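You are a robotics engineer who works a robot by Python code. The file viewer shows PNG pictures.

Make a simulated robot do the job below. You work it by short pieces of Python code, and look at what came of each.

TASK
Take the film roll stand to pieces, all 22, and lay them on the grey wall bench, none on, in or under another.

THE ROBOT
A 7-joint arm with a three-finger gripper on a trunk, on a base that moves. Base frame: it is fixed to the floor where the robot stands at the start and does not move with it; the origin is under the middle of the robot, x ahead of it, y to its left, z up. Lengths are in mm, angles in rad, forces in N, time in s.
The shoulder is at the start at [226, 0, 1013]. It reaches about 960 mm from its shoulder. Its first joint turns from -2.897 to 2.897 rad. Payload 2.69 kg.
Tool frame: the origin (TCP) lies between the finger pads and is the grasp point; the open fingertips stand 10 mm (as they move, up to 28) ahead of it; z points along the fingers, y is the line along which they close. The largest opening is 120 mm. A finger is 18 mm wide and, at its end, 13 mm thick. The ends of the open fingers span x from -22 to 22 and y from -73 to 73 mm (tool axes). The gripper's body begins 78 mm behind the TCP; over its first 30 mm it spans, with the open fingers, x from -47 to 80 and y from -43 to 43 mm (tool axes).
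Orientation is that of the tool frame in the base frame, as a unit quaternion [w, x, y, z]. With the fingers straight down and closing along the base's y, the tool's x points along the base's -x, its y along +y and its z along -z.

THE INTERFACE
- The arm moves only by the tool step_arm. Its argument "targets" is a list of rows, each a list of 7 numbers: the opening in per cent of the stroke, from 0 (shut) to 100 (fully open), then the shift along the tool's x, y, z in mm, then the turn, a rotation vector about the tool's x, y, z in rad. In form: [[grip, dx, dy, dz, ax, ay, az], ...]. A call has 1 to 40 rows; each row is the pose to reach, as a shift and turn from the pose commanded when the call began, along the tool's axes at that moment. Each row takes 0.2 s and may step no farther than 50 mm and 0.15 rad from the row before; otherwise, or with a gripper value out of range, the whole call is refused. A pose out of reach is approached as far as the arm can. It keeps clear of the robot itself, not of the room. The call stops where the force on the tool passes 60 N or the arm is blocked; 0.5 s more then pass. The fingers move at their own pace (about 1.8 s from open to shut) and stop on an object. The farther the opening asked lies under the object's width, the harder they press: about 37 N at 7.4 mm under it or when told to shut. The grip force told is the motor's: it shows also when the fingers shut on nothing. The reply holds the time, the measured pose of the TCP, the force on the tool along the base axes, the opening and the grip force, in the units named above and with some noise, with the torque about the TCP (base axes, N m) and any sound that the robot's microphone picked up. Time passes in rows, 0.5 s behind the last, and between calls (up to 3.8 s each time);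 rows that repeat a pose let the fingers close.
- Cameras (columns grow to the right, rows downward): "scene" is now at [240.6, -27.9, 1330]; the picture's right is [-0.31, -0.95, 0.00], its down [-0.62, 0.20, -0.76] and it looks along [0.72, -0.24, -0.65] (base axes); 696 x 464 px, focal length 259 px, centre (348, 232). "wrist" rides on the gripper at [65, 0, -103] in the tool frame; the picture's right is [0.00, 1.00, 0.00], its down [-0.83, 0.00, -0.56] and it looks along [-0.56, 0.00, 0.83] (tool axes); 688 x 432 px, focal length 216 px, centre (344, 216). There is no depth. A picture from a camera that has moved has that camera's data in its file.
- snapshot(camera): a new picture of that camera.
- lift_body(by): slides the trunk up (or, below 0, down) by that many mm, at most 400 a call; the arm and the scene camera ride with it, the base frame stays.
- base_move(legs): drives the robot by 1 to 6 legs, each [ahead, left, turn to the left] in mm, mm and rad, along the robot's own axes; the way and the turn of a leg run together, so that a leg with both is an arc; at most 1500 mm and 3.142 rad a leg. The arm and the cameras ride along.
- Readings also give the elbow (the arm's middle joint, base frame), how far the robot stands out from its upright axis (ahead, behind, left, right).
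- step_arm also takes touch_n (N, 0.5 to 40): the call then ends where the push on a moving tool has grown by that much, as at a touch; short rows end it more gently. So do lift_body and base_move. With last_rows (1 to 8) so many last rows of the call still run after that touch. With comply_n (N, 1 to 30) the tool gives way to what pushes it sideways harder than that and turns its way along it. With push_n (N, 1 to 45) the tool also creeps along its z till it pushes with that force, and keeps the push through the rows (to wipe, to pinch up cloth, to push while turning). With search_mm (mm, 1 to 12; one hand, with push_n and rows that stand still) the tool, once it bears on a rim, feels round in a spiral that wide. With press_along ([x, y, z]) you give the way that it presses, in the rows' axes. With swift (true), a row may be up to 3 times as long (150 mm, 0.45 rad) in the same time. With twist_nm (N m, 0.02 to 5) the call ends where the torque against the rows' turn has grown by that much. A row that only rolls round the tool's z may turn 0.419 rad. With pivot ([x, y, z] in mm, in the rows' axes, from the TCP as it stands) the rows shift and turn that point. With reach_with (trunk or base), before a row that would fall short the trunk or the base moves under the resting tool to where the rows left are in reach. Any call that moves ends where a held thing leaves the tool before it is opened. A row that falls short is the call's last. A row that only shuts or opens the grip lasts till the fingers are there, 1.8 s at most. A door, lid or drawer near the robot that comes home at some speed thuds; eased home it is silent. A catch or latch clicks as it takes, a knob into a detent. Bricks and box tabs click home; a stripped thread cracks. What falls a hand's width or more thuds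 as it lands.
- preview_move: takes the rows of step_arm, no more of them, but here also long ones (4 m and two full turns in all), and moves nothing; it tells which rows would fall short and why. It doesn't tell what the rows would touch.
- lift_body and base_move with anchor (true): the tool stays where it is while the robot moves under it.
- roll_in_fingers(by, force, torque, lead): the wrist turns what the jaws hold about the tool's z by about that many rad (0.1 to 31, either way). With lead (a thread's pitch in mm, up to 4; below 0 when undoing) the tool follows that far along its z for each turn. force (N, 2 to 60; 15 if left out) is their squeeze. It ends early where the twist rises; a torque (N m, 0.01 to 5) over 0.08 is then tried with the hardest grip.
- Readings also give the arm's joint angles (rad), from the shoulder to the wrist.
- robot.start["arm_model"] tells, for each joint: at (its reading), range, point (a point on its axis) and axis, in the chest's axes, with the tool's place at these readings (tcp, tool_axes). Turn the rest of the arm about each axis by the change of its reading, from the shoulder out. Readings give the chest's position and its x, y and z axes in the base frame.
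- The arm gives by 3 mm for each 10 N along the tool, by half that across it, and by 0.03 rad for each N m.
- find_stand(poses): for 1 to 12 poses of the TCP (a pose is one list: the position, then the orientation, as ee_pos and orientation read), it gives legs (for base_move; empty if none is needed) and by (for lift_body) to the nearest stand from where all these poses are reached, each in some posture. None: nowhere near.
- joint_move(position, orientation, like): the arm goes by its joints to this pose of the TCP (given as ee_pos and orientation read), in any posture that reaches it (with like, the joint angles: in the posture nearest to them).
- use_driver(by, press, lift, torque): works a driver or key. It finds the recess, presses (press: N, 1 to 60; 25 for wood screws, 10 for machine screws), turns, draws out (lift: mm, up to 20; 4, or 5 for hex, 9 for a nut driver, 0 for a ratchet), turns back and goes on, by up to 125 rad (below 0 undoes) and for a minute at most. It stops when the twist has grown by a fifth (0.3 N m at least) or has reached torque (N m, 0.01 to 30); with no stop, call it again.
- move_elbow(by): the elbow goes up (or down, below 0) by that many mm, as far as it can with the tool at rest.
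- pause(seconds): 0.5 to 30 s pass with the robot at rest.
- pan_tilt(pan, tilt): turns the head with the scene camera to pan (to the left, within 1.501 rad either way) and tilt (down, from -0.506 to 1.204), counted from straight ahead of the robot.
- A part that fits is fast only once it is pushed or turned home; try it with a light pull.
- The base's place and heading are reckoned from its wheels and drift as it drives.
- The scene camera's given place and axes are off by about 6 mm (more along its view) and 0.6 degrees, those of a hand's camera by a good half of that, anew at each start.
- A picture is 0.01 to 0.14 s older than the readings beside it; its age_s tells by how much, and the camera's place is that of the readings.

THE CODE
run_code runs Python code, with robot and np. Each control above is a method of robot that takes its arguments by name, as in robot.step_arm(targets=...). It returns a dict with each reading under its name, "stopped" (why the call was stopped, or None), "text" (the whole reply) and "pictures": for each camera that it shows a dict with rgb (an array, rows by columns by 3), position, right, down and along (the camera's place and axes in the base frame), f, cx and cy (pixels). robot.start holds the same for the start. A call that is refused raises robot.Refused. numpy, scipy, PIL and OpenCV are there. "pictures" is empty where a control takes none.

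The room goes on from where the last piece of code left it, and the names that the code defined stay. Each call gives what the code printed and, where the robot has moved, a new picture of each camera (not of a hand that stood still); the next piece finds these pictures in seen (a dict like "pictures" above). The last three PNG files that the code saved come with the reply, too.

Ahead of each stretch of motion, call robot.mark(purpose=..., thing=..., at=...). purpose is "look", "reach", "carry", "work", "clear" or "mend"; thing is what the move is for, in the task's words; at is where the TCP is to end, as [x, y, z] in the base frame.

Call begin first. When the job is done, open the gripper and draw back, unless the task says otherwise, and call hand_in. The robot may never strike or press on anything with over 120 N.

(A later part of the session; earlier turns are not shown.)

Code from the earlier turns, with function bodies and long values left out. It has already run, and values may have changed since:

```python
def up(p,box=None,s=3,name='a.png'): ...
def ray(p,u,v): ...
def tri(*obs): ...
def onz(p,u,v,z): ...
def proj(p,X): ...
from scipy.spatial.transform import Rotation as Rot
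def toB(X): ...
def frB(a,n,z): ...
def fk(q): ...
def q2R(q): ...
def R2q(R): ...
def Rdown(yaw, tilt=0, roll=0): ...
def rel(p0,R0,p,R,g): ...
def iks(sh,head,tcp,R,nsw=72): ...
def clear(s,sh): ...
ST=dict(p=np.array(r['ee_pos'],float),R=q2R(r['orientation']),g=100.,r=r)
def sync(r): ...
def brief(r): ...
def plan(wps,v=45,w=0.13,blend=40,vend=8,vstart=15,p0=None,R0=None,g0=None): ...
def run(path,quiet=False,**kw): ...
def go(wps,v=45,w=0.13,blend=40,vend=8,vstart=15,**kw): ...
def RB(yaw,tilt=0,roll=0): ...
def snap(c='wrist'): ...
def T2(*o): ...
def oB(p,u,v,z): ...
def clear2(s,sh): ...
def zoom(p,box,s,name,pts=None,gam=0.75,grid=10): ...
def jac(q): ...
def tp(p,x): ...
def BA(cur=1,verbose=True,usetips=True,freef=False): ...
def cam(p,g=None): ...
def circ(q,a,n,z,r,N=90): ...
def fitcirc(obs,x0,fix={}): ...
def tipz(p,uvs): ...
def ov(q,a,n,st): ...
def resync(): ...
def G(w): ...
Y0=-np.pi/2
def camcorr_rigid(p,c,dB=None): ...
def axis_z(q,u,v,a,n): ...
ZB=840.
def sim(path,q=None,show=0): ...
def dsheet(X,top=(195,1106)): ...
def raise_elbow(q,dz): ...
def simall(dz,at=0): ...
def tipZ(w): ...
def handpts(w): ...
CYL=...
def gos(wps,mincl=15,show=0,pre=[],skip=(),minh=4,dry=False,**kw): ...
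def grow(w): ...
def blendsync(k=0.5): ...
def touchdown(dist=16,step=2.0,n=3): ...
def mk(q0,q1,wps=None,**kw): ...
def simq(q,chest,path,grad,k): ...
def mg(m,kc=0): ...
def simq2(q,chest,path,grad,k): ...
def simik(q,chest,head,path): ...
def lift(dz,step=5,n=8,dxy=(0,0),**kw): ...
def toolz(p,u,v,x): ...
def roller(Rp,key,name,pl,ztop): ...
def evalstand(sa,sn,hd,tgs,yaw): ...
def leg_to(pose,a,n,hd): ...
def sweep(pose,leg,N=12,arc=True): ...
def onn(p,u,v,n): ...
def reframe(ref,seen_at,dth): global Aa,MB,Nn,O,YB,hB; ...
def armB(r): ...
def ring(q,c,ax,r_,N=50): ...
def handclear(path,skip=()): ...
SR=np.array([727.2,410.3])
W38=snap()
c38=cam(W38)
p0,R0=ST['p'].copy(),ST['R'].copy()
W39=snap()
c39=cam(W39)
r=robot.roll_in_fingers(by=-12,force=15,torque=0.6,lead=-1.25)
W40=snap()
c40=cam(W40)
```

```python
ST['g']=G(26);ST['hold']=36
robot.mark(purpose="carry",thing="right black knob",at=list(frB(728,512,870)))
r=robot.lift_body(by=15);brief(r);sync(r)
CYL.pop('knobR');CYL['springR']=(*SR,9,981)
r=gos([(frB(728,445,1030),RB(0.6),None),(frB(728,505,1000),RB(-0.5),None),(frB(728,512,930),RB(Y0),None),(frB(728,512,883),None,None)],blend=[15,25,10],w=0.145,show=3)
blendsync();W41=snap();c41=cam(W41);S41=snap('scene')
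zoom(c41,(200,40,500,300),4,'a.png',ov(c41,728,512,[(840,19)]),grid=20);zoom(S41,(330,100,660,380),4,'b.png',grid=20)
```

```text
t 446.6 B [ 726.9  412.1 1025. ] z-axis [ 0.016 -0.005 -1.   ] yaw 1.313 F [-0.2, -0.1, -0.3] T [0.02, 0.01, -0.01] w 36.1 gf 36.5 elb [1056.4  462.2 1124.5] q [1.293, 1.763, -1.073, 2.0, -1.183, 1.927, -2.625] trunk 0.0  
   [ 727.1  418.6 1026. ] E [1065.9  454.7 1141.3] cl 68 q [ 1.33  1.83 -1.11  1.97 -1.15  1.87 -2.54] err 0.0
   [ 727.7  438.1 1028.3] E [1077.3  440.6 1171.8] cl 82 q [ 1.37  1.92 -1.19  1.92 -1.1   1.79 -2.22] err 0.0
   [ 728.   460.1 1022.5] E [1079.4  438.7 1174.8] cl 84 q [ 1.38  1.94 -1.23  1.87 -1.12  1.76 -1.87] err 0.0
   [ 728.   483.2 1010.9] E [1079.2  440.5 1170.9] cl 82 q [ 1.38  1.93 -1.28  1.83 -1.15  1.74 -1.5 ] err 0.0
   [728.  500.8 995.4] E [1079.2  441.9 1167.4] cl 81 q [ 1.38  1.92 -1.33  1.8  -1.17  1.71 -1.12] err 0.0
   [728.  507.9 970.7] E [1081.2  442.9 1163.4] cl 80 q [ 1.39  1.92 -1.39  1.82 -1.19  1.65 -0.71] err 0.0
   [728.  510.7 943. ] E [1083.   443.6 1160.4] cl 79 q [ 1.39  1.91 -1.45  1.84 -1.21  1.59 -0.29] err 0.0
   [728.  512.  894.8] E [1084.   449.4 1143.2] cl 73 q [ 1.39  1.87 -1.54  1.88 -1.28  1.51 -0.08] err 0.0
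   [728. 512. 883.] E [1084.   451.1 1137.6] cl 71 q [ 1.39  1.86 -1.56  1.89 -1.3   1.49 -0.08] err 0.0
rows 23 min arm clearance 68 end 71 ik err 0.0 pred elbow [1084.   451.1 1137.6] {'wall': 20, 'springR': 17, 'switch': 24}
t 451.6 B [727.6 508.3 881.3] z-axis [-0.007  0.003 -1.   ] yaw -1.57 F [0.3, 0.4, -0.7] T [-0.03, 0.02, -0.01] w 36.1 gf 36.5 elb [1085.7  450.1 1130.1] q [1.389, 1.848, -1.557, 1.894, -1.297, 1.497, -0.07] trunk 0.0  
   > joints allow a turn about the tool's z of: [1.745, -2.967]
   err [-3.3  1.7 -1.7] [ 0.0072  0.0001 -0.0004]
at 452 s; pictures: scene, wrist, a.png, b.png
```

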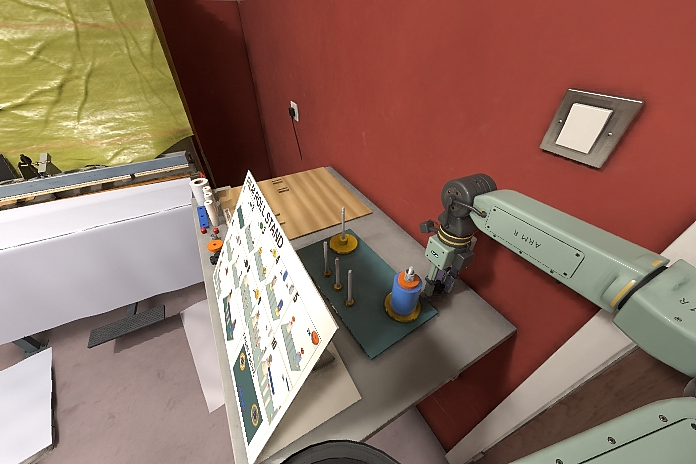

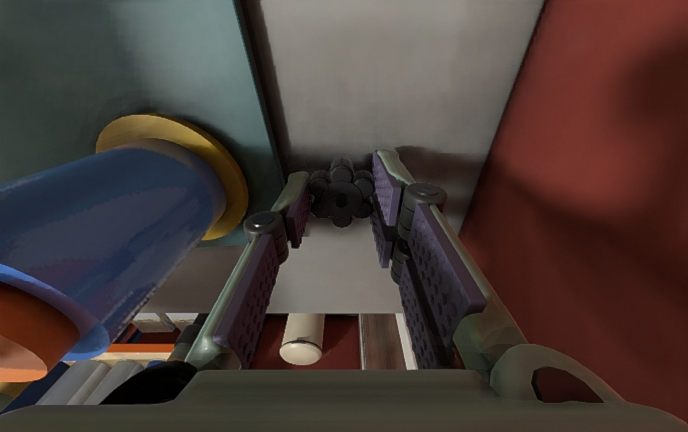

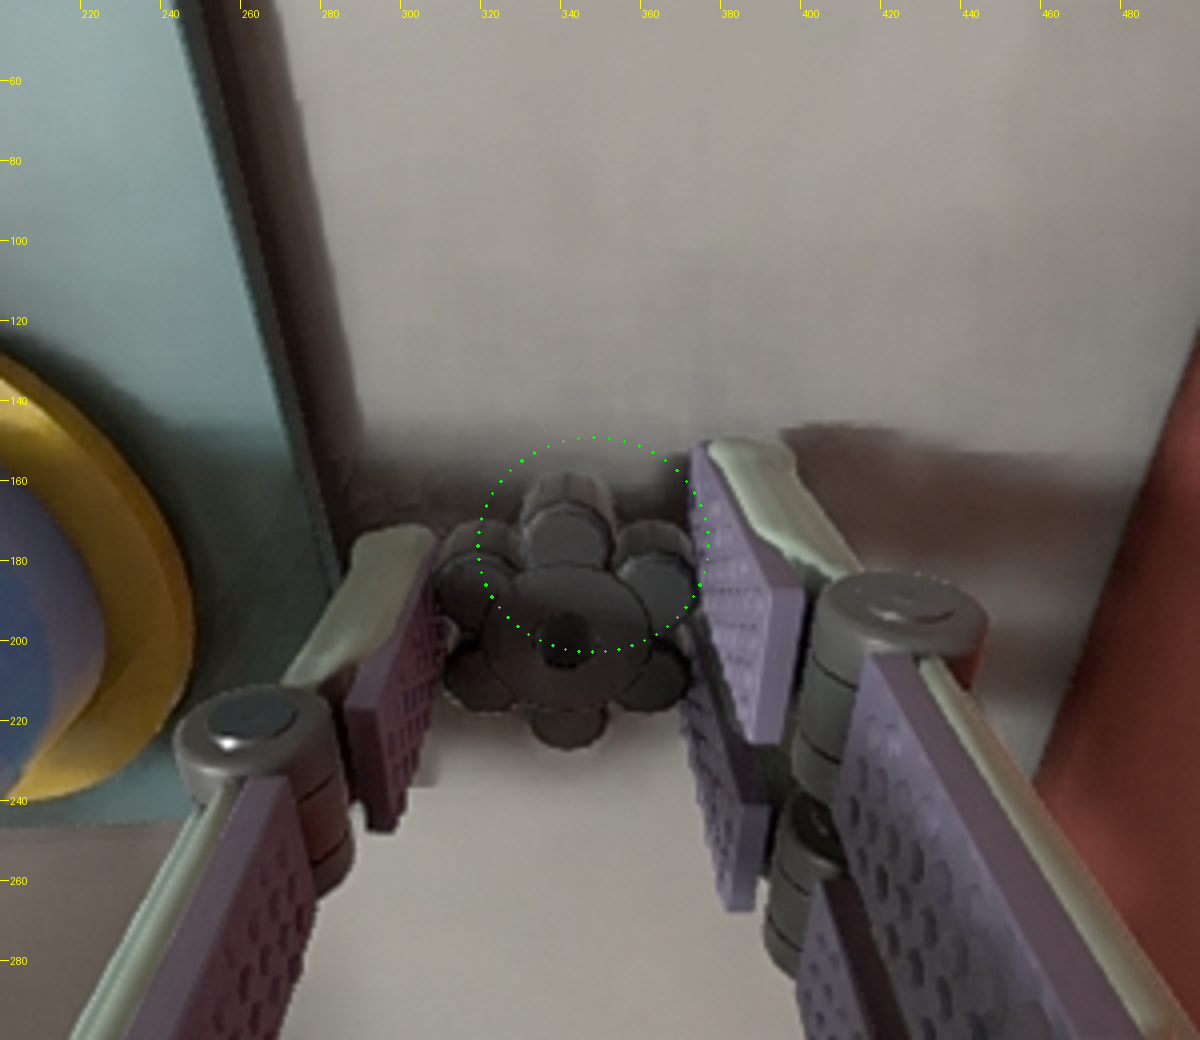

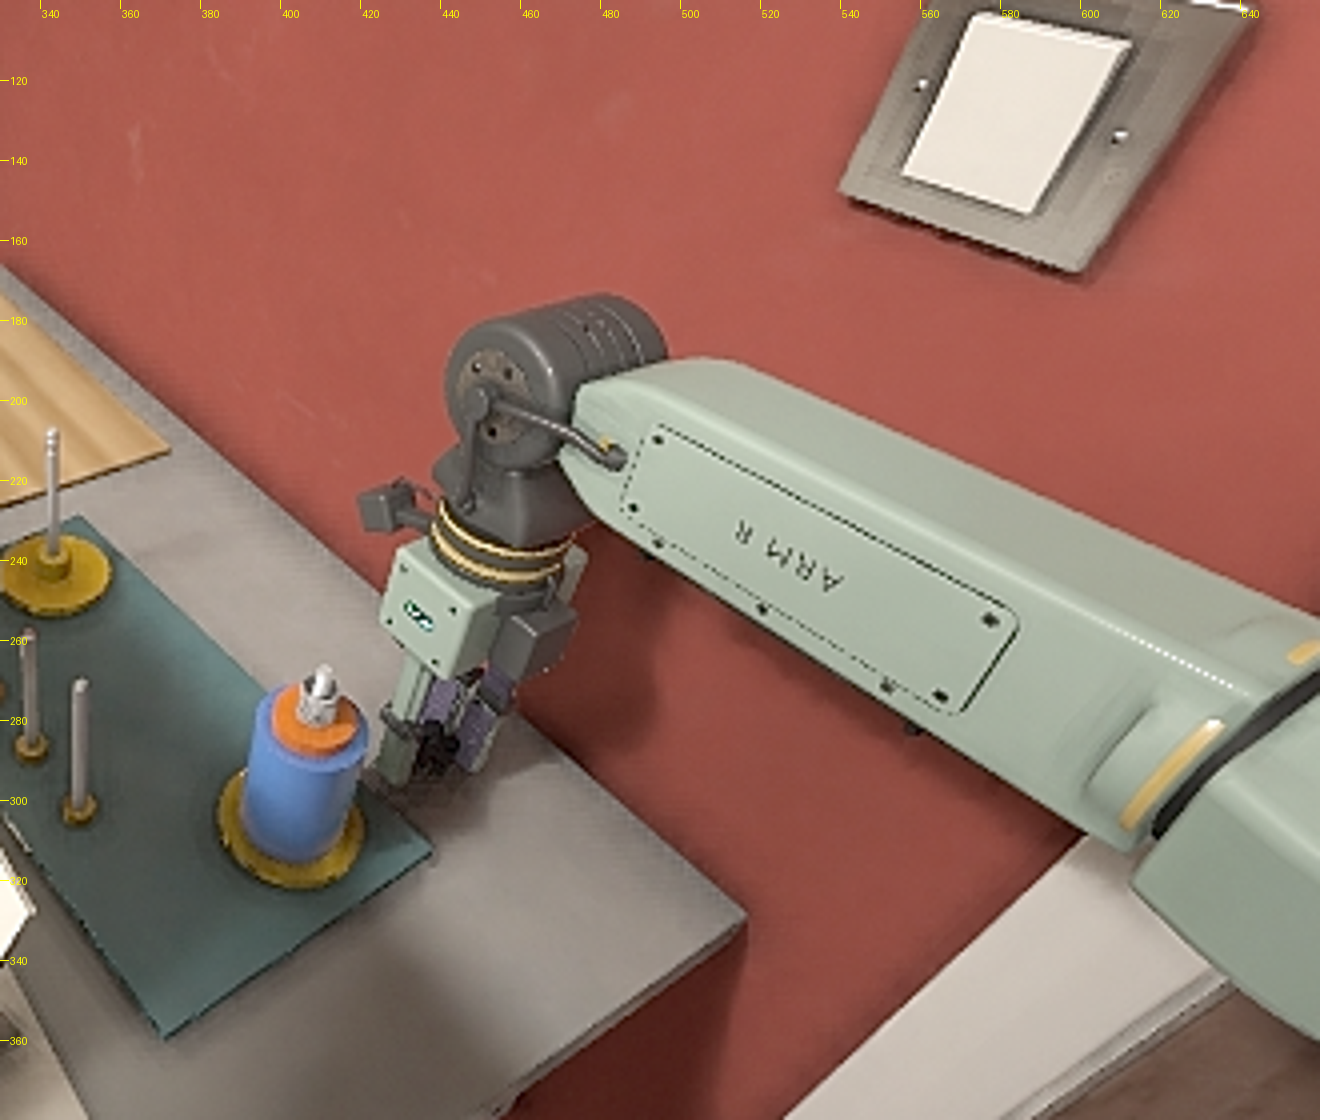

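```python
def touchdown(dist=16,step=2.0,n=2.5,to=None,R=None):
    k=int(np.ceil(dist/step));p0,R0=ST['p'].copy(),ST['R'].copy()
    d=np.zeros(3) if to is None else frB(to[0],to[1],p0[2])-p0
    R1=R0 if R is None else R
    pp=[(p0+d*min(1,(i+1)/2)-np.array([0,0,step*(i+1)]),R1,ST['g']) for i in range(k)]
    r=run(pp,touch_n=n)
    if r['stopped']: ST['p']=np.array([p0[0]+d[0],p0[1]+d[1],r['ee_pos'][2]]);ST['R']=R1
    return r
print('plate edge',[oB(c41,u,v,848) for u,v in ((243,40),(280,180))],'wall',[oB(c41,u,v,ZB) for u,v in ((499,125),(459,236))])
r=touchdown(20,to=(728,513),R=RB(Y0))
assert r['stopped']
robot.mark(purpose="clear",thing="right black knob",at=list(frB(728,513,905)))
ST['hold']=0;zc=r['ee_pos'][2];pB=toB(ST['p'])
r=run(grow(47),quiet=True)
CYL['knobR']=(728,513,19,859);CYL['springR']=(*SR,9,969);CYL['rodR']=(*SR,4,981)
robot.mark(purpose="reach",thing="right spring",at=list(frB(*SR,980)))
r=gos([(frB(pB[0],pB[1],920),RB(Y0),None),(frB(728,495,1030),None,G(32)),(frB(727.5,425,1032),None,G(30)),(frB(*SR,1018),None,None)],blend=[15,35,10],skip=('knobR',))
blendsync();W42=snap();c42=cam(W42);S42=snap('scene')
zoom(c42,(280,90,520,240),5,'a.png',ov(c42,*SR,[(947,21),(938,29),(968.6,9)]));zoom(S42,(330,220,530,370),6,'b.png')
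```

```text
plate edge [array([657.3, 463.9, 848. ]), array([725.7, 469.1, 848. ])] wall [array([695.1, 598.3, 840. ]), array([776.8, 599.1, 840. ])]
t 453.6 B [728.2 512.5 870.7] z-axis [-0.001 -0.006 -1.   ] yaw -1.57 F [0.1, -0.2, -0.3] T [0.0, -0.02, 0.0] w 36.1 gf 36.9 elb [1082.5  455.1 1128.2] q [1.384, 1.838, -1.578, 1.892, -1.321, 1.485, -0.072] trunk 1.0 STOP stopped in row 8: the force on the tool changed by as much as was asked; the commanded pose now lies on the row's line, as far along as the tool got
   > joints allow a turn about the tool's z of: [1.92, -2.967]
   > stopped in row 8: the force on the tool changed by as much as was asked; the commanded pose now lies on the row's line, as far along as the tool got
rows 8 min arm clearance 72 end 84 ik err 0.0 pred elbow [1078.9  438.9 1174. ] {'wall': 28, 'spindleR': 27, 'springR': 22, 'rodR': 14, 'switch': 24}
t 456.1 B [ 727.8  410.3 1015. ] z-axis [-0.002 -0.001 -1.   ] yaw -1.569 F [0.6, 0.0, -0.4] T [0.0, 0.0, -0.02] w 31.1 gf 0.1 elb [1083.4  423.9 1198.3] q [1.414, 2.002, -1.223, 2.007, -1.035, 1.677, 0.131] trunk 1.0  
   > joints allow a turn about the tool's z of: [0.0, -3.142]
   err [-0.2 -0.5 -3. ] [ 0.0011 -0.0016 -0.002 ]
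at 456 s; pictures: scene, wrist, a.png, b.png
```

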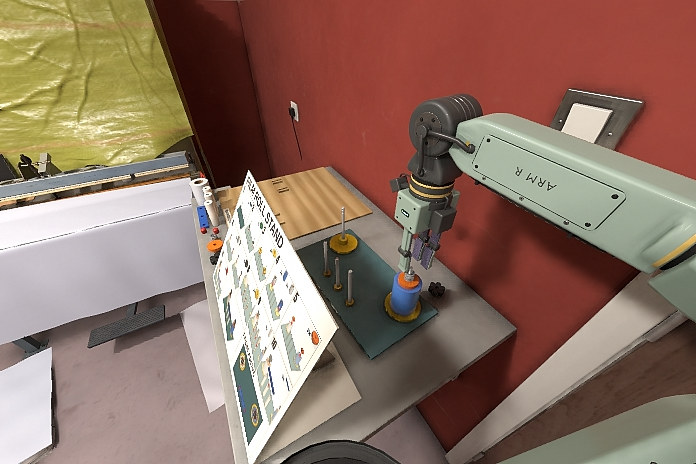

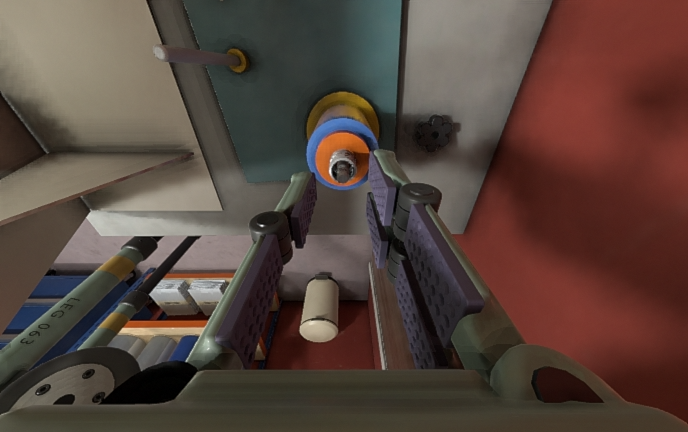

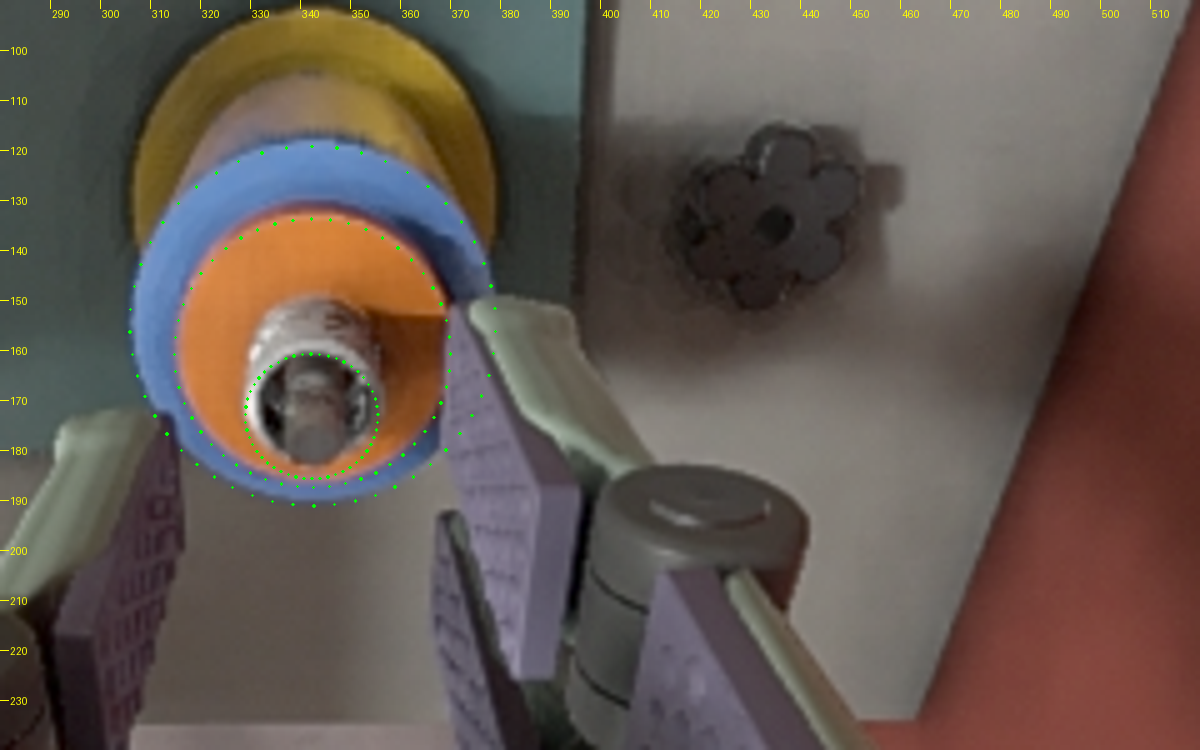

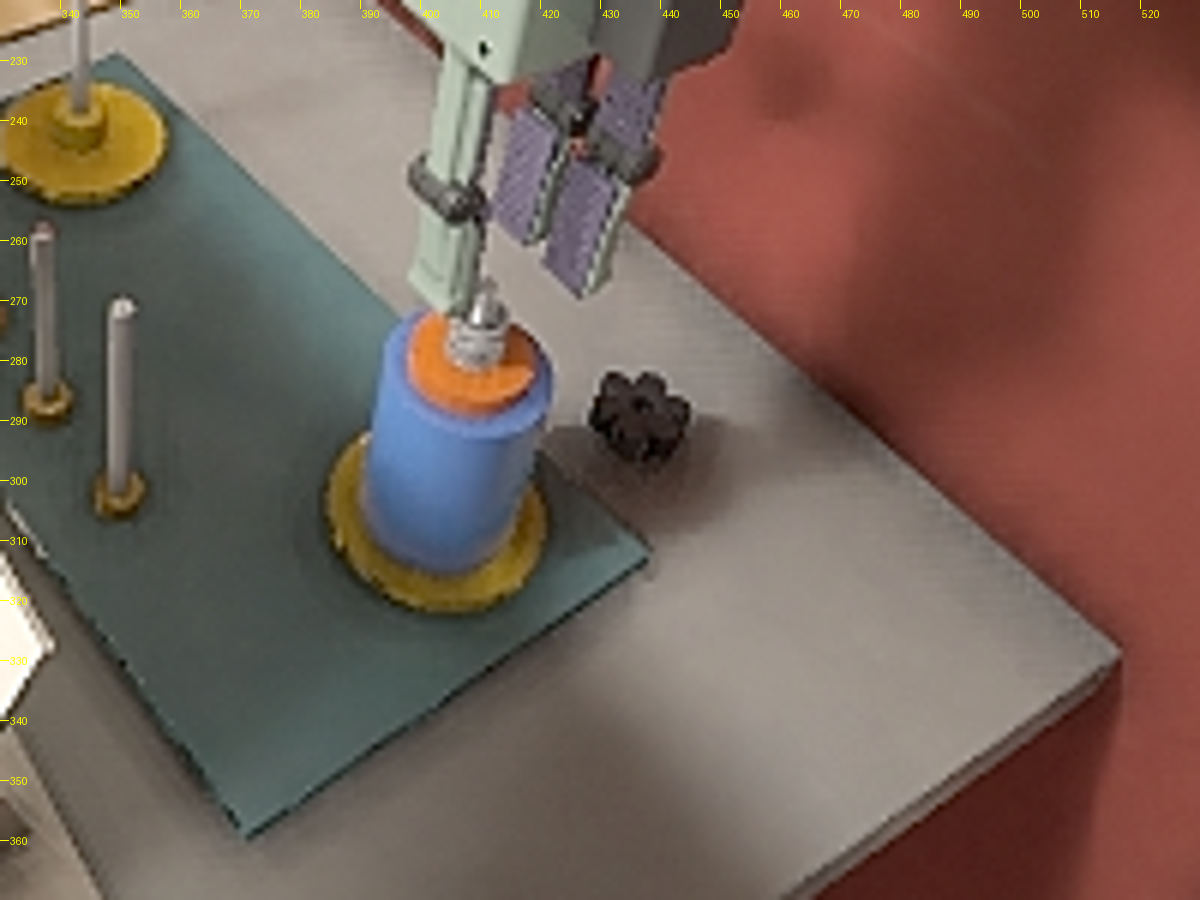

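```python
SR=np.array([726.7,410.6])
r=gos([(frB(*SR,980),RB(Y0),G(30))],skip=('springR','rodR'),vend=10)
r=run(grow(13));ST['hold']=18
assert 16<r['gripper_width']<20
robot.mark(purpose="carry",thing="right spring",at=list(frB(679,512,871)))
CYL.pop('springR');CYL['coneR']=(*SR,21,948)
r=gos([(frB(*SR,1036),RB(Y0),None),(frB(683,505,1025),None,None),(frB(679,512,882),None,None)],blend=[12,35],v=[22,45,45],skip=('rodR','coneR'))
blendsync();W43=snap();c43=cam(W43)
zoom(c43,(240,100,440,300),5,'a.png',ov(c43,679,512,[(840,9)]))
```

```text
rows 3 min arm clearance 81 end 81 ik err 0.0 pred elbow [1083.6  441.3 1165.1] {'spindleR': 13}
t 457.1 B [728.4 411.3 981.1] z-axis [-0.003  0.001 -1.   ] yaw -1.569 F [-1.0, -0.2, -0.3] T [-0.01, 0.01, -0.03] w 31.1 gf 0.0 elb [1085.4  431.1 1180.3] q [1.414, 1.962, -1.286, 2.061, -1.093, 1.621, 0.15] trunk 1.0  
   > joints allow a turn about the tool's z of: [0.175, -3.316]
   err [ 0.  -1.8  1.1] [ 0.0028 -0.0005 -0.002 ]
t 458.2 B [727.9 411.7 981.2] z-axis [-0.003  0.001 -1.   ] yaw -1.569 F [-0.1, -0.1, 0.5] T [0.0, 0.0, 0.01] w 18.2 gf 21.6 elb [1085.4  431.1 1180.3] q [1.412, 1.963, -1.286, 2.059, -1.093, 1.621, 0.148] trunk 1.0  
   > mean force: [-0.06, -0.09, -0.07]
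   > joints allow a turn about the tool's z of: [0.175, -3.316]
   err [ 0.5 -1.5  1.2] [ 0.0028 -0.0005 -0.002 ]
rows 10 min arm clearance 53 end 53 ik err 0.0 pred elbow [1037.9  469.7 1101.8] {'wall': 29, 'knobR': 9}
t 460.6 B [680.6 511.6 884.4] z-axis [-0.003  0.001 -1.   ] yaw -1.569 F [0.1, -0.9, -0.8] T [0.02, 0.02, 0.04] w 18.2 gf 21.2 elb [1038.4  468.1 1112.7] q [1.248, 1.778, -1.522, 1.782, -1.358, 1.576, -0.028] trunk 1.0  
   > joints allow a turn about the tool's z of: [3.142, -2.967]
   err [-0.9 -1.4  2.4] [ 0.0028 -0.0005 -0.002 ]
at 461 s; pictures: scene, wrist, a.png
```

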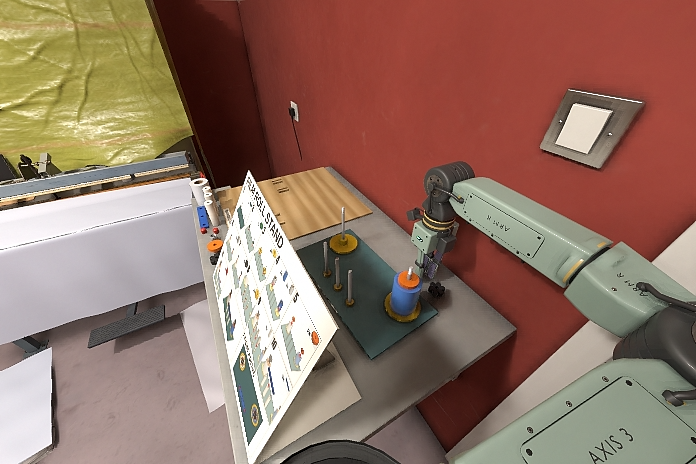

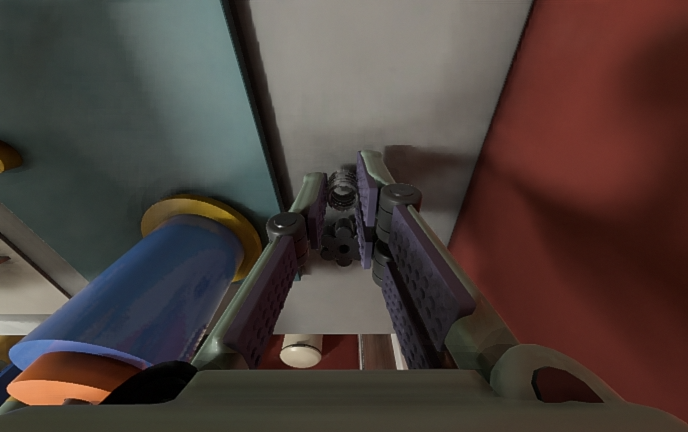

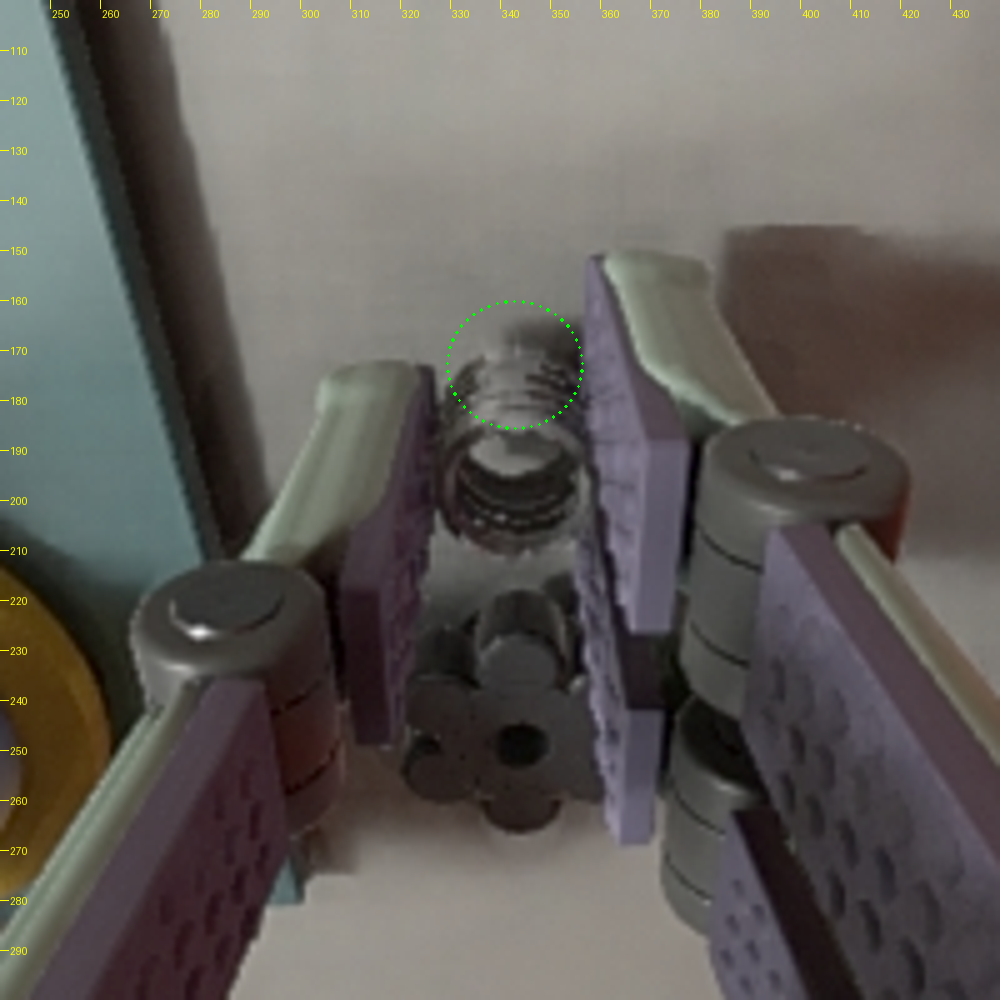

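```python
r=touchdown(20,to=(679,512))
assert r['stopped']
robot.mark(purpose="clear",thing="right spring",at=list(frB(679,512,910)))
ST['hold']=0;zc=r['ee_pos'][2];pB=toB(ST['p'])
r=run(grow(30),quiet=True)
CYL['springR']=(679,512,9,861)
robot.mark(purpose="reach",thing="right orange cone",at=list(frB(*SR,967)))
r=gos([(frB(pB[0],pB[1],920),RB(Y0),None),(frB(690,495,1030),None,G(54)),(frB(722,420,1030),None,None),(frB(*SR,1014),None,None)],blend=[15,35,10],skip=('springR',))
blendsync();W44=snap();c44=cam(W44)
zoom(c44,(280,50,520,220),5,'a.png',ov(c44,*SR,[(947,21),(938,29),(981,3.5)]))
```

```text
t 462.7 B [677.2 512.8 870.8] z-axis [-0.003  0.001 -1.   ] yaw -1.569 F [-0.6, -0.7, 1.4] T [0.02, 0.02, 0.02] w 18.2 gf 20.9 elb [1036.6  470.8 1105.3] q [1.241, 1.763, -1.543, 1.784, -1.377, 1.559, -0.023] trunk 0.0 STOP stopped in row 8: the force on the tool changed by as much as was asked; the commanded pose now lies on the row's line, as far along as the tool got
   > joints allow a turn about the tool's z of: [3.142, -2.967]
   > stopped in row 8: the force on the tool changed by as much as was asked; the commanded pose now lies on the row's line, as far along as the tool got
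rows 9 min arm clearance 55 end 81 ik err 0.0 pred elbow [1078.   441.4 1169.1] {'wall': 29, 'knobR': 11, 'rodR': 22}
t 465.5 B [ 723.9  407.6 1013. ] z-axis [ 0.003 -0.001 -1.   ] yaw -1.569 F [-0.5, -0.2, -0.7] T [0.02, 0.05, 0.01] w 53.4 gf 0.0 elb [1080.4  435.1 1185. ] q [1.389, 1.962, -1.21, 2.011, -1.065, 1.703, 0.162] trunk 0.0  
   > joints allow a turn about the tool's z of: [0.175, -3.316]
   err [-1.8  3.7 -1. ] [-0.0028  0.0005 -0.002 ]
at 466 s; pictures: scene, wrist, a.png
```

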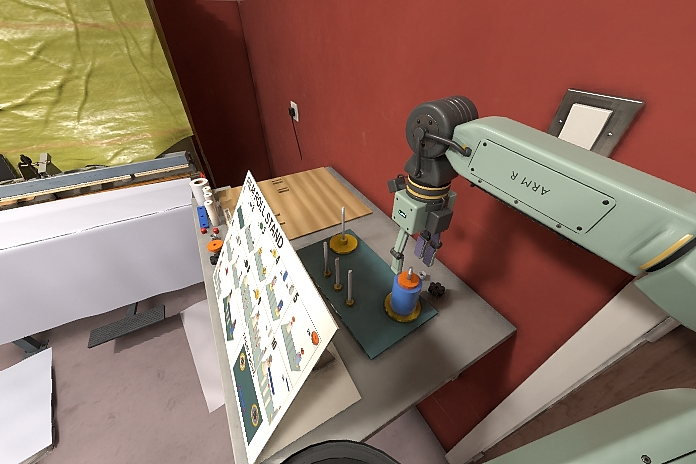

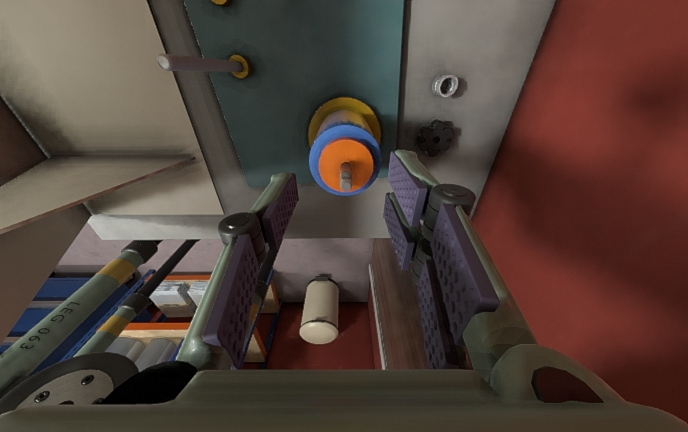

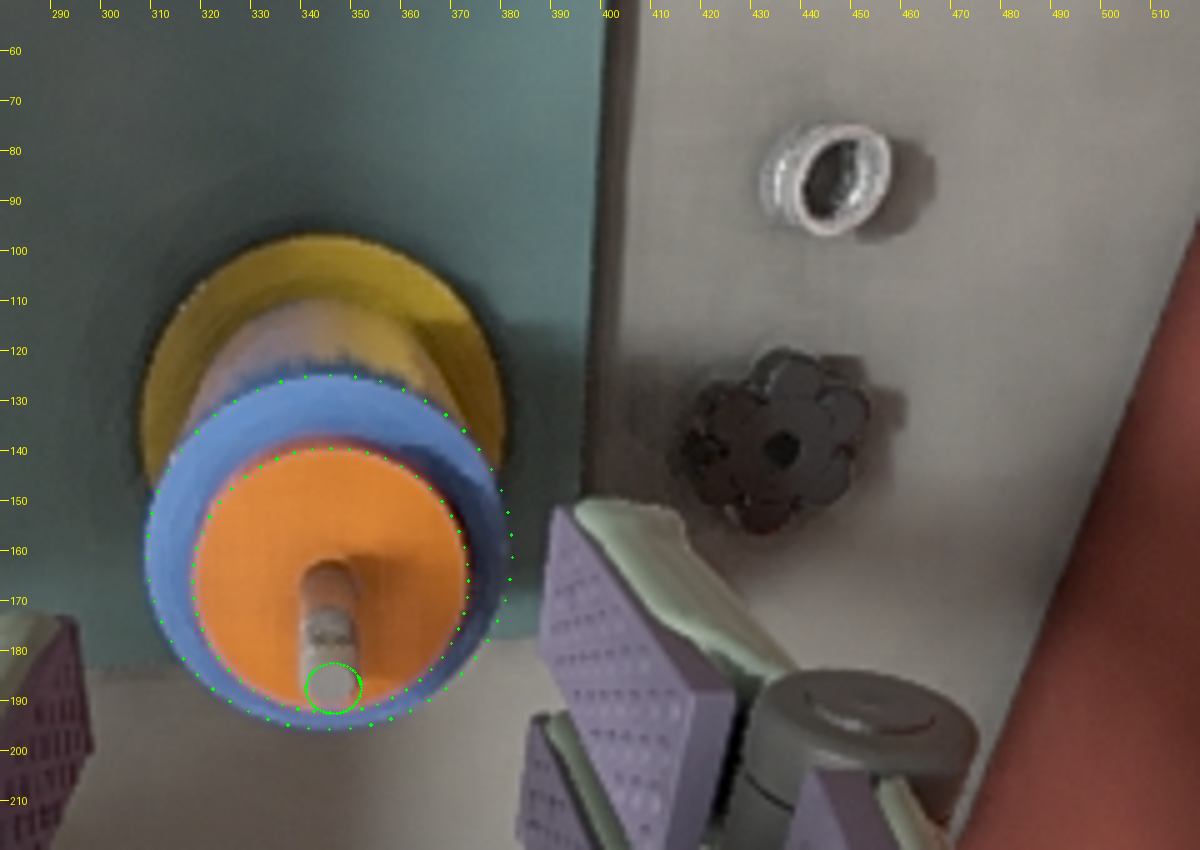

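```python
SR=np.array([726.6,410.4])
r=gos([(frB(*SR,990),RB(Y0),G(54)),(frB(*SR,967.3),None,None)],skip=('spindleR','coneR'),vend=8,blend=8)
r=run(grow(35));ST['hold']=41
assert 39<r['gripper_width']<44
robot.mark(purpose="carry",thing="right orange cone",at=list(frB(782,510,880)))
r=lift(60,n=10)
assert not r['stopped'] and r['gripper_width']>39
blendsync();CYL.pop('coneR')
r=gos([(frB(*SR,1044),RB(Y0),None),(frB(778,503,1030),None,None),(frB(782,510,892),None,None)],blend=[9,35],skip=('rodR',))
blendsync();W45=snap();c45=cam(W45)
zoom(c45,(200,40,460,280),4,'a.png',ov(c45,782,510,[(840,12)]),grid=20)
```

```text
rows 3 min arm clearance 78 end 78 ik err 0.0 pred elbow [1083.8  444.5 1157. ] {'rodR': 22}
t 466.5 B [725.8 410.8 967.7] z-axis [ 0.002  0.001 -1.   ] yaw -1.569 F [-0.7, 0.5, 3.9] T [0.03, 0.08, -0.01] w 53.4 gf 0.7 elb [1084.   445.4 1164.6] q [1.396, 1.908, -1.292, 2.079, -1.143, 1.635, 0.176] trunk 0.0  
   > joints allow a turn about the tool's z of: [0.524, -3.316]
   err [0.7 0.6 0.4] [-0.0011  0.0016 -0.002 ]
t 467.7 B [726.3 411.9 967.7] z-axis [-0.002  0.006 -1.   ] yaw -1.568 F [-1.0, 1.1, 5.2] T [0.03, 0.07, 0.0] w 40.7 gf 21.5 elb [1083.5  442.4 1167.1] q [1.398, 1.906, -1.288, 2.075, -1.14, 1.637, 0.173] trunk 0.0  
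   > mean force: [-0.35, 0.06, 4.65]
   > joints allow a turn about the tool's z of: [0.524, -3.316]
   err [ 1.5 -0.3  0.4] [ 0.0038  0.005  -0.0031]
t 470.6 B [ 726.3  411.4 1028.8] z-axis [ 0.  0. -1.] yaw -1.568 F [0.5, 0.1, 0.6] T [-0.05, 0.04, -0.03] w 40.7 gf 21.3 elb [1080.   429.  1187.5] q [1.393, 1.974, -1.189, 1.981, -1.044, 1.728, 0.143] trunk 0.0  
   > joints allow a turn about the tool's z of: [0.0, -3.142]
   err [ 1.  -0.1  1.5] [ 0.      0.     -0.0031]
rows 9 min arm clearance 81 end 81 ik err 0.0 pred elbow [1136.   441.1 1100. ] {'knobR': 18, 'switch': 19}
t 472.9 B [782.7 510.4 891.2] z-axis [ 0.002  0.004 -1.   ] yaw -1.578 F [-0.4, 0.3, -0.4] T [-0.01, 0.0, 0.01] w 40.7 gf 21.2 elb [1135.7  442.6 1099.4] q [1.536, 1.737, -1.436, 1.988, -1.363, 1.623, -0.091] trunk 0.0  
   > joints allow a turn about the tool's z of: [2.443, -2.793]
   err [ 0.1 -0.8 -0.8] [-0.0006  0.0044  0.0068]
at 473 s; pictures: scene, wrist, a.png
```

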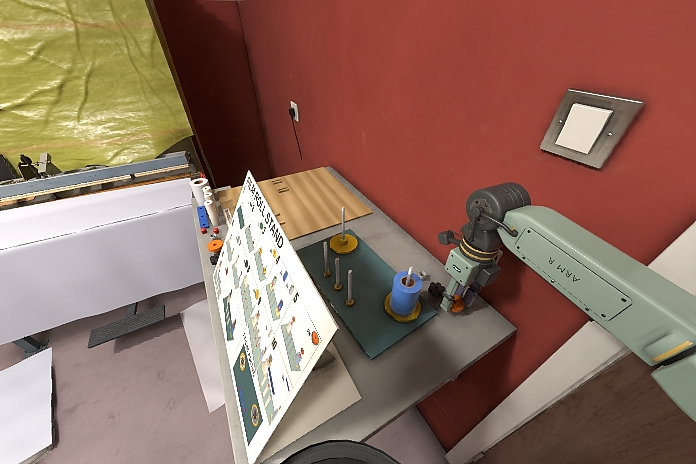

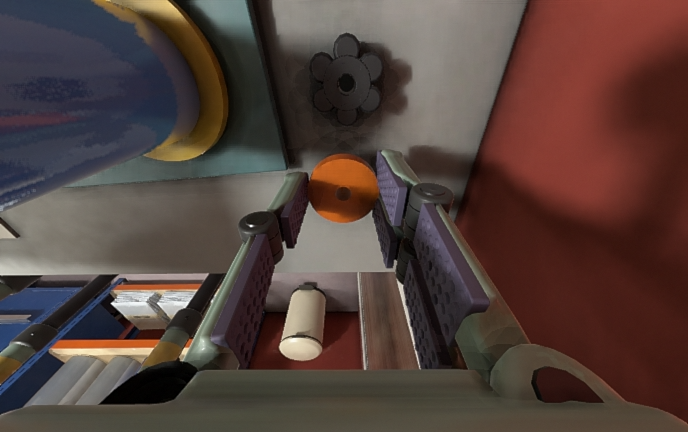

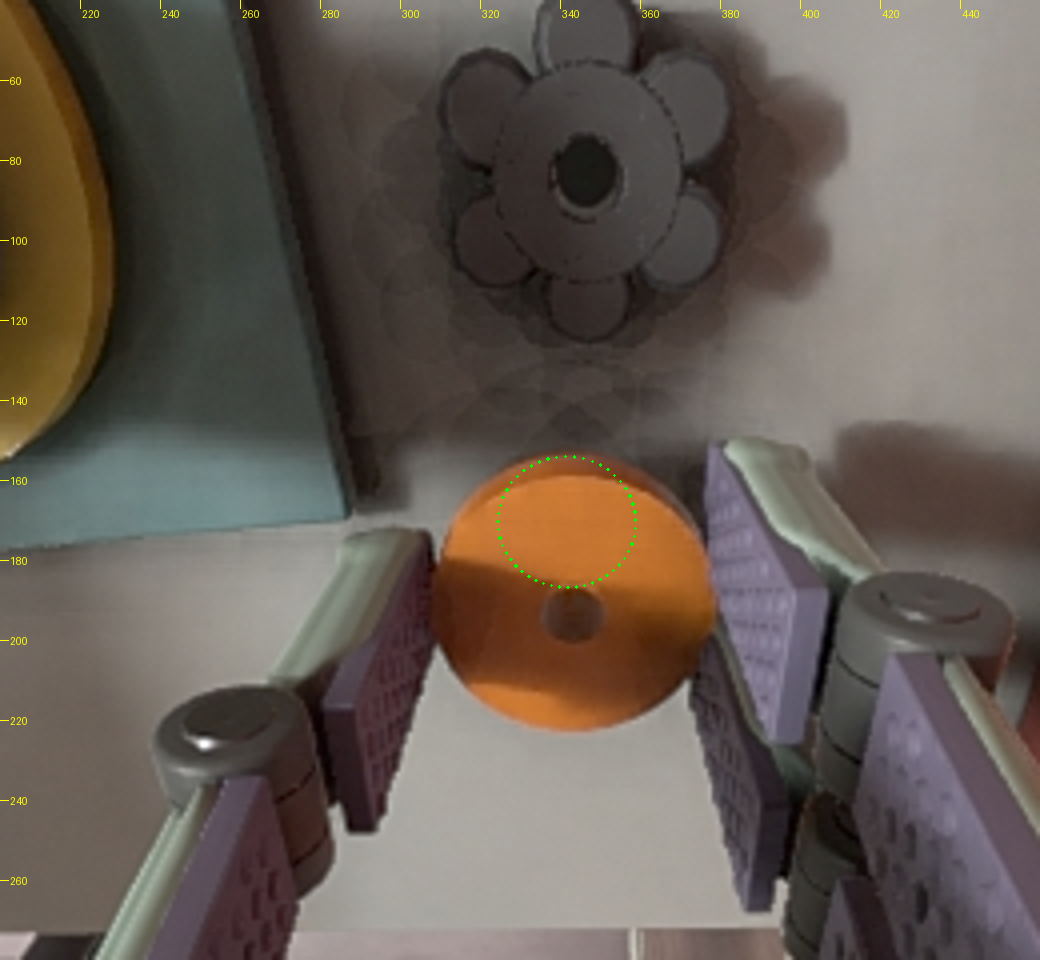

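```python
print('p4',oB(c45,286.5,169.5,849),'right edge',oB(c45,330,272,ZB),oB(c45,420,272,ZB))
r=touchdown(20)
assert r['stopped']
robot.mark(purpose="clear",thing="right orange cone",at=list(frB(782,510,915)))
ST['hold']=0;zc=r['ee_pos'][2];pB=toB(ST['p'])
r=run(grow(53),quiet=True)
CYL['coneR']=(782,510,21,862)
robot.mark(purpose="reach",thing="blue film roll",at=list(frB(*SR,942)))
r=gos([(frB(pB[0],pB[1],922),RB(Y0),None),(frB(772,490,1028),None,G(72)),(frB(732,418,1028),None,None),(frB(*SR,1008),None,None)],blend=[15,35,10],skip=('coneR',))
blendsync();W46=snap();c46=cam(W46)
zoom(c46,(280,50,520,240),5,'a.png',ov(c46,*SR,[(940,29),(981,3.5)]))
```

```text
p4 [776.8 474.2 849. ] right edge [883.4 497.1 840. ] [884.4 583.2 840. ]
t 475.0 B [782.9 512.4 882.1] z-axis [ 0.002  0.004 -1.   ] yaw -1.576 F [0.6, 1.1, 0.6] T [0.01, 0.01, 0.02] w 40.7 gf 21.1 elb [1139.1  442.2 1096. ] q [1.541, 1.724, -1.456, 1.998, -1.384, 1.609, -0.091] trunk 0.0 STOP stopped in row 8: the force on the tool changed by as much as was asked; the commanded pose now lies on the row's line, as far along as the tool got
   > joints allow a turn about the tool's z of: [2.793, -2.793]
   > stopped in row 8: the force on the tool changed by as much as was asked; the commanded pose now lies on the row's line, as far along as the tool got
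rows 8 min arm clearance 82 end 82 ik err 0.0 pred elbow [1079.3  441.  1169.2] {'knobR': 27, 'rodR': 25, 'switch': 18}
t 477.9 B [ 724.8  410.3 1003.5] z-axis [ 0.  0. -1.] yaw -1.57 F [0.3, 0.0, 0.1] T [0.03, -0.03, 0.0] w 71.8 gf 0.0 elb [1081.1  437.1 1178.5] q [1.391, 1.944, -1.225, 2.023, -1.082, 1.696, 0.162] trunk 0.0  
   > joints allow a turn about the tool's z of: [0.175, -3.316]
   err [ 0.6  1.7 -4.5] [ 0.      0.     -0.0004]
at 478 s; pictures: scene, wrist, a.png
```

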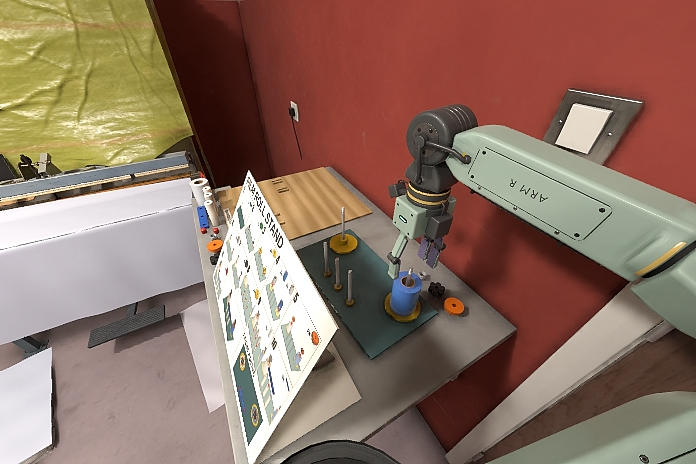

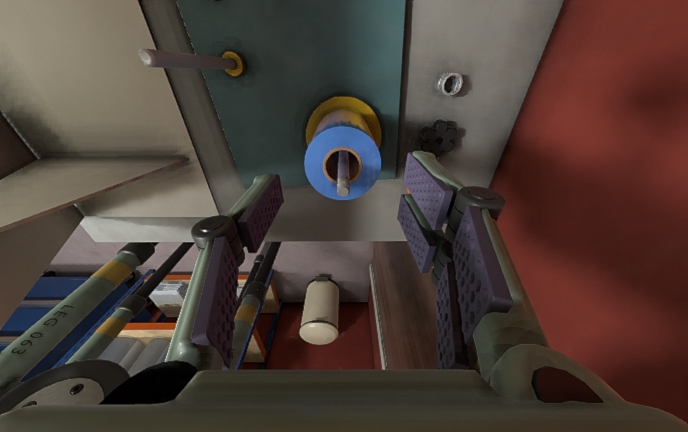

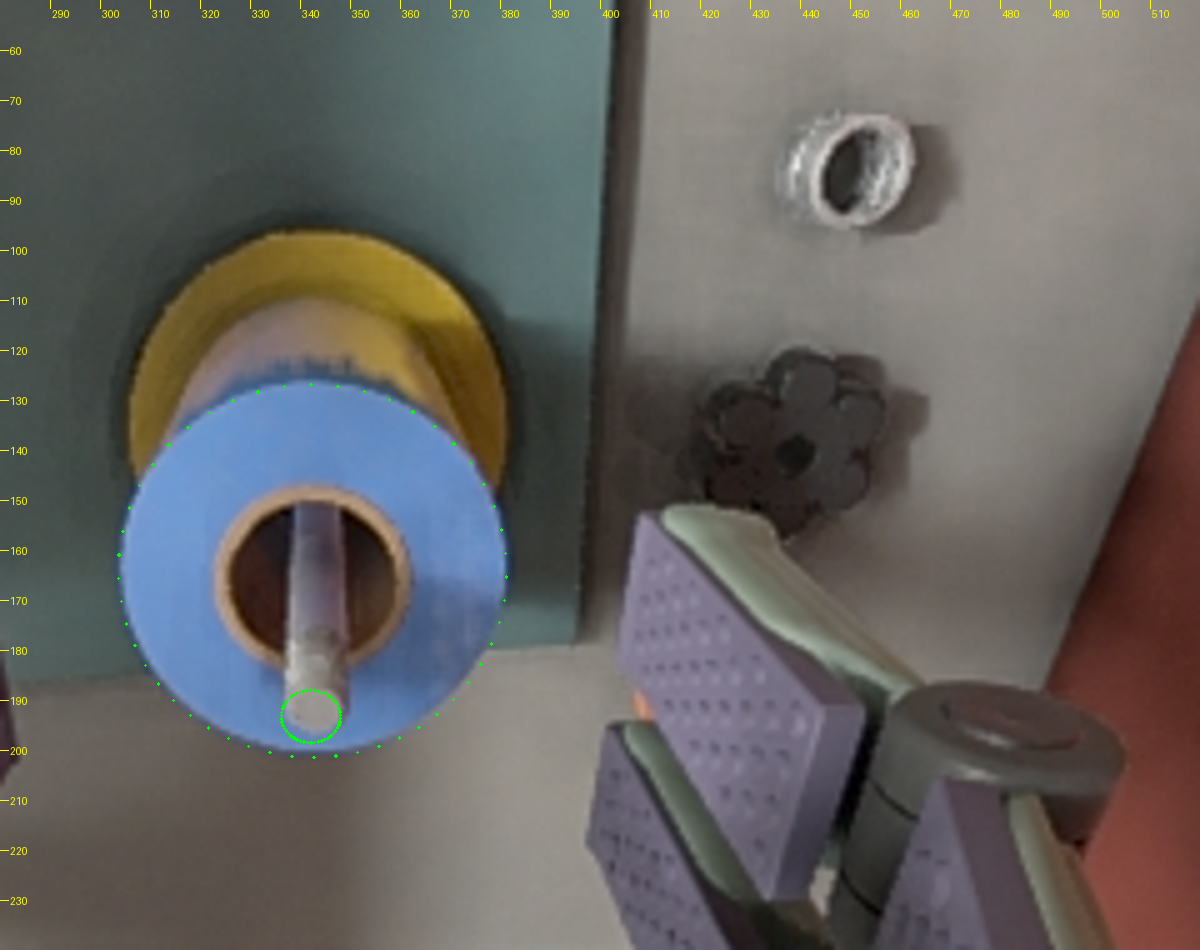

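```python
SR=np.array([726.3,410.6])
r=gos([(frB(*SR,941),RB(Y0),G(72))],skip=('spindleR',),vend=10)
r=run(grow(50));ST['hold']=58
assert 55<r['gripper_width']<61
robot.mark(purpose="carry",thing="blue film roll",at=list(frB(843,508,922)))
r=lift(16,n=12)
assert not r['stopped']
blendsync();CYL.pop('spindleR');CYL['discR']=(*SR,41,868)
r=gos([(frB(*SR,1088),RB(Y0),None),(frB(830,470,1075),None,None),(frB(843,506,980),None,None),(frB(843,506,934),None,None)],blend=[12,40,25],v=[32,45,45,45],skip=('rodR',))
blendsync();W47=snap();c47=cam(W47);S47=snap('scene')
zoom(c47,(200,20,460,280),4,'a.png',ov(c47,843,506,[(840,29)]),grid=20);zoom(S47,(350,200,560,380),6,'b.png')
```

```text
rows 4 min arm clearance 74 end 74 ik err 0.0 pred elbow [1084.8  448.2 1145.8] {}
t 479.1 B [724.8 411.4 941.2] z-axis [ 0.  0. -1.] yaw -1.57 F [-0.1, 0.7, 0.1] T [0.0, 0.0, -0.01] w 71.8 gf 0.1 elb [1084.8  445.4 1151.5] q [1.393, 1.874, -1.342, 2.108, -1.194, 1.604, 0.192] trunk 0.0  
   > joints allow a turn about the tool's z of: [0.698, -3.316]
   err [1.3 1.1 0.2] [ 0.      0.     -0.0004]
t 480.5 B [725.1 411.7 941.6] z-axis [ 0.  0. -1.] yaw -1.57 F [0.1, -0.6, 0.5] T [0.04, 0.03, 0.0] w 56.9 gf 28.7 elb [1084.8  445.4 1151.5] q [1.393, 1.874, -1.34, 2.108, -1.192, 1.606, 0.19] trunk 0.0  
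   > mean force: [-0.1, 0.36, 0.53]
   > joints allow a turn about the tool's z of: [0.698, -3.316]
   err [1.5 0.7 0.6] [ 0.      0.     -0.0004]
t 481.8 B [726.5 410.  956.3] z-axis [ 0.  0. -1.] yaw -1.57 F [0.6, 1.8, -1.4] T [0.07, -0.02, 0.01] w 56.9 gf 29.3 elb [1087.7  445.3 1157.6] q [1.398, 1.89, -1.307, 2.093, -1.162, 1.627, 0.182] trunk 0.0  
   > joints allow a turn about the tool's z of: [0.524, -3.316]
   err [-0.6  0.  -0.7] [ 0.      0.     -0.0004]
rows 12 min arm clearance 82 end 95 ik err 0.0 pred elbow [1187.1  408.3 1115.5] {'switch': 22}
t 484.7 B [844.2 508.4 932.7] z-axis [ 0.  0. -1.] yaw -1.57 F [1.1, 0.4, -1.9] T [0.03, 0.0, 0.0] w 56.9 gf 28.3 elb [1187.   408.1 1111.7] q [1.705, 1.768, -1.328, 2.046, -1.281, 1.691, -0.185] trunk 0.0  
   > joints allow a turn about the tool's z of: [1.396, -2.793]
   err [ 1.8 -2.  -1.3] [ 0.      0.     -0.0004]
at 485 s; pictures: scene, wrist, a.png, b.png
```

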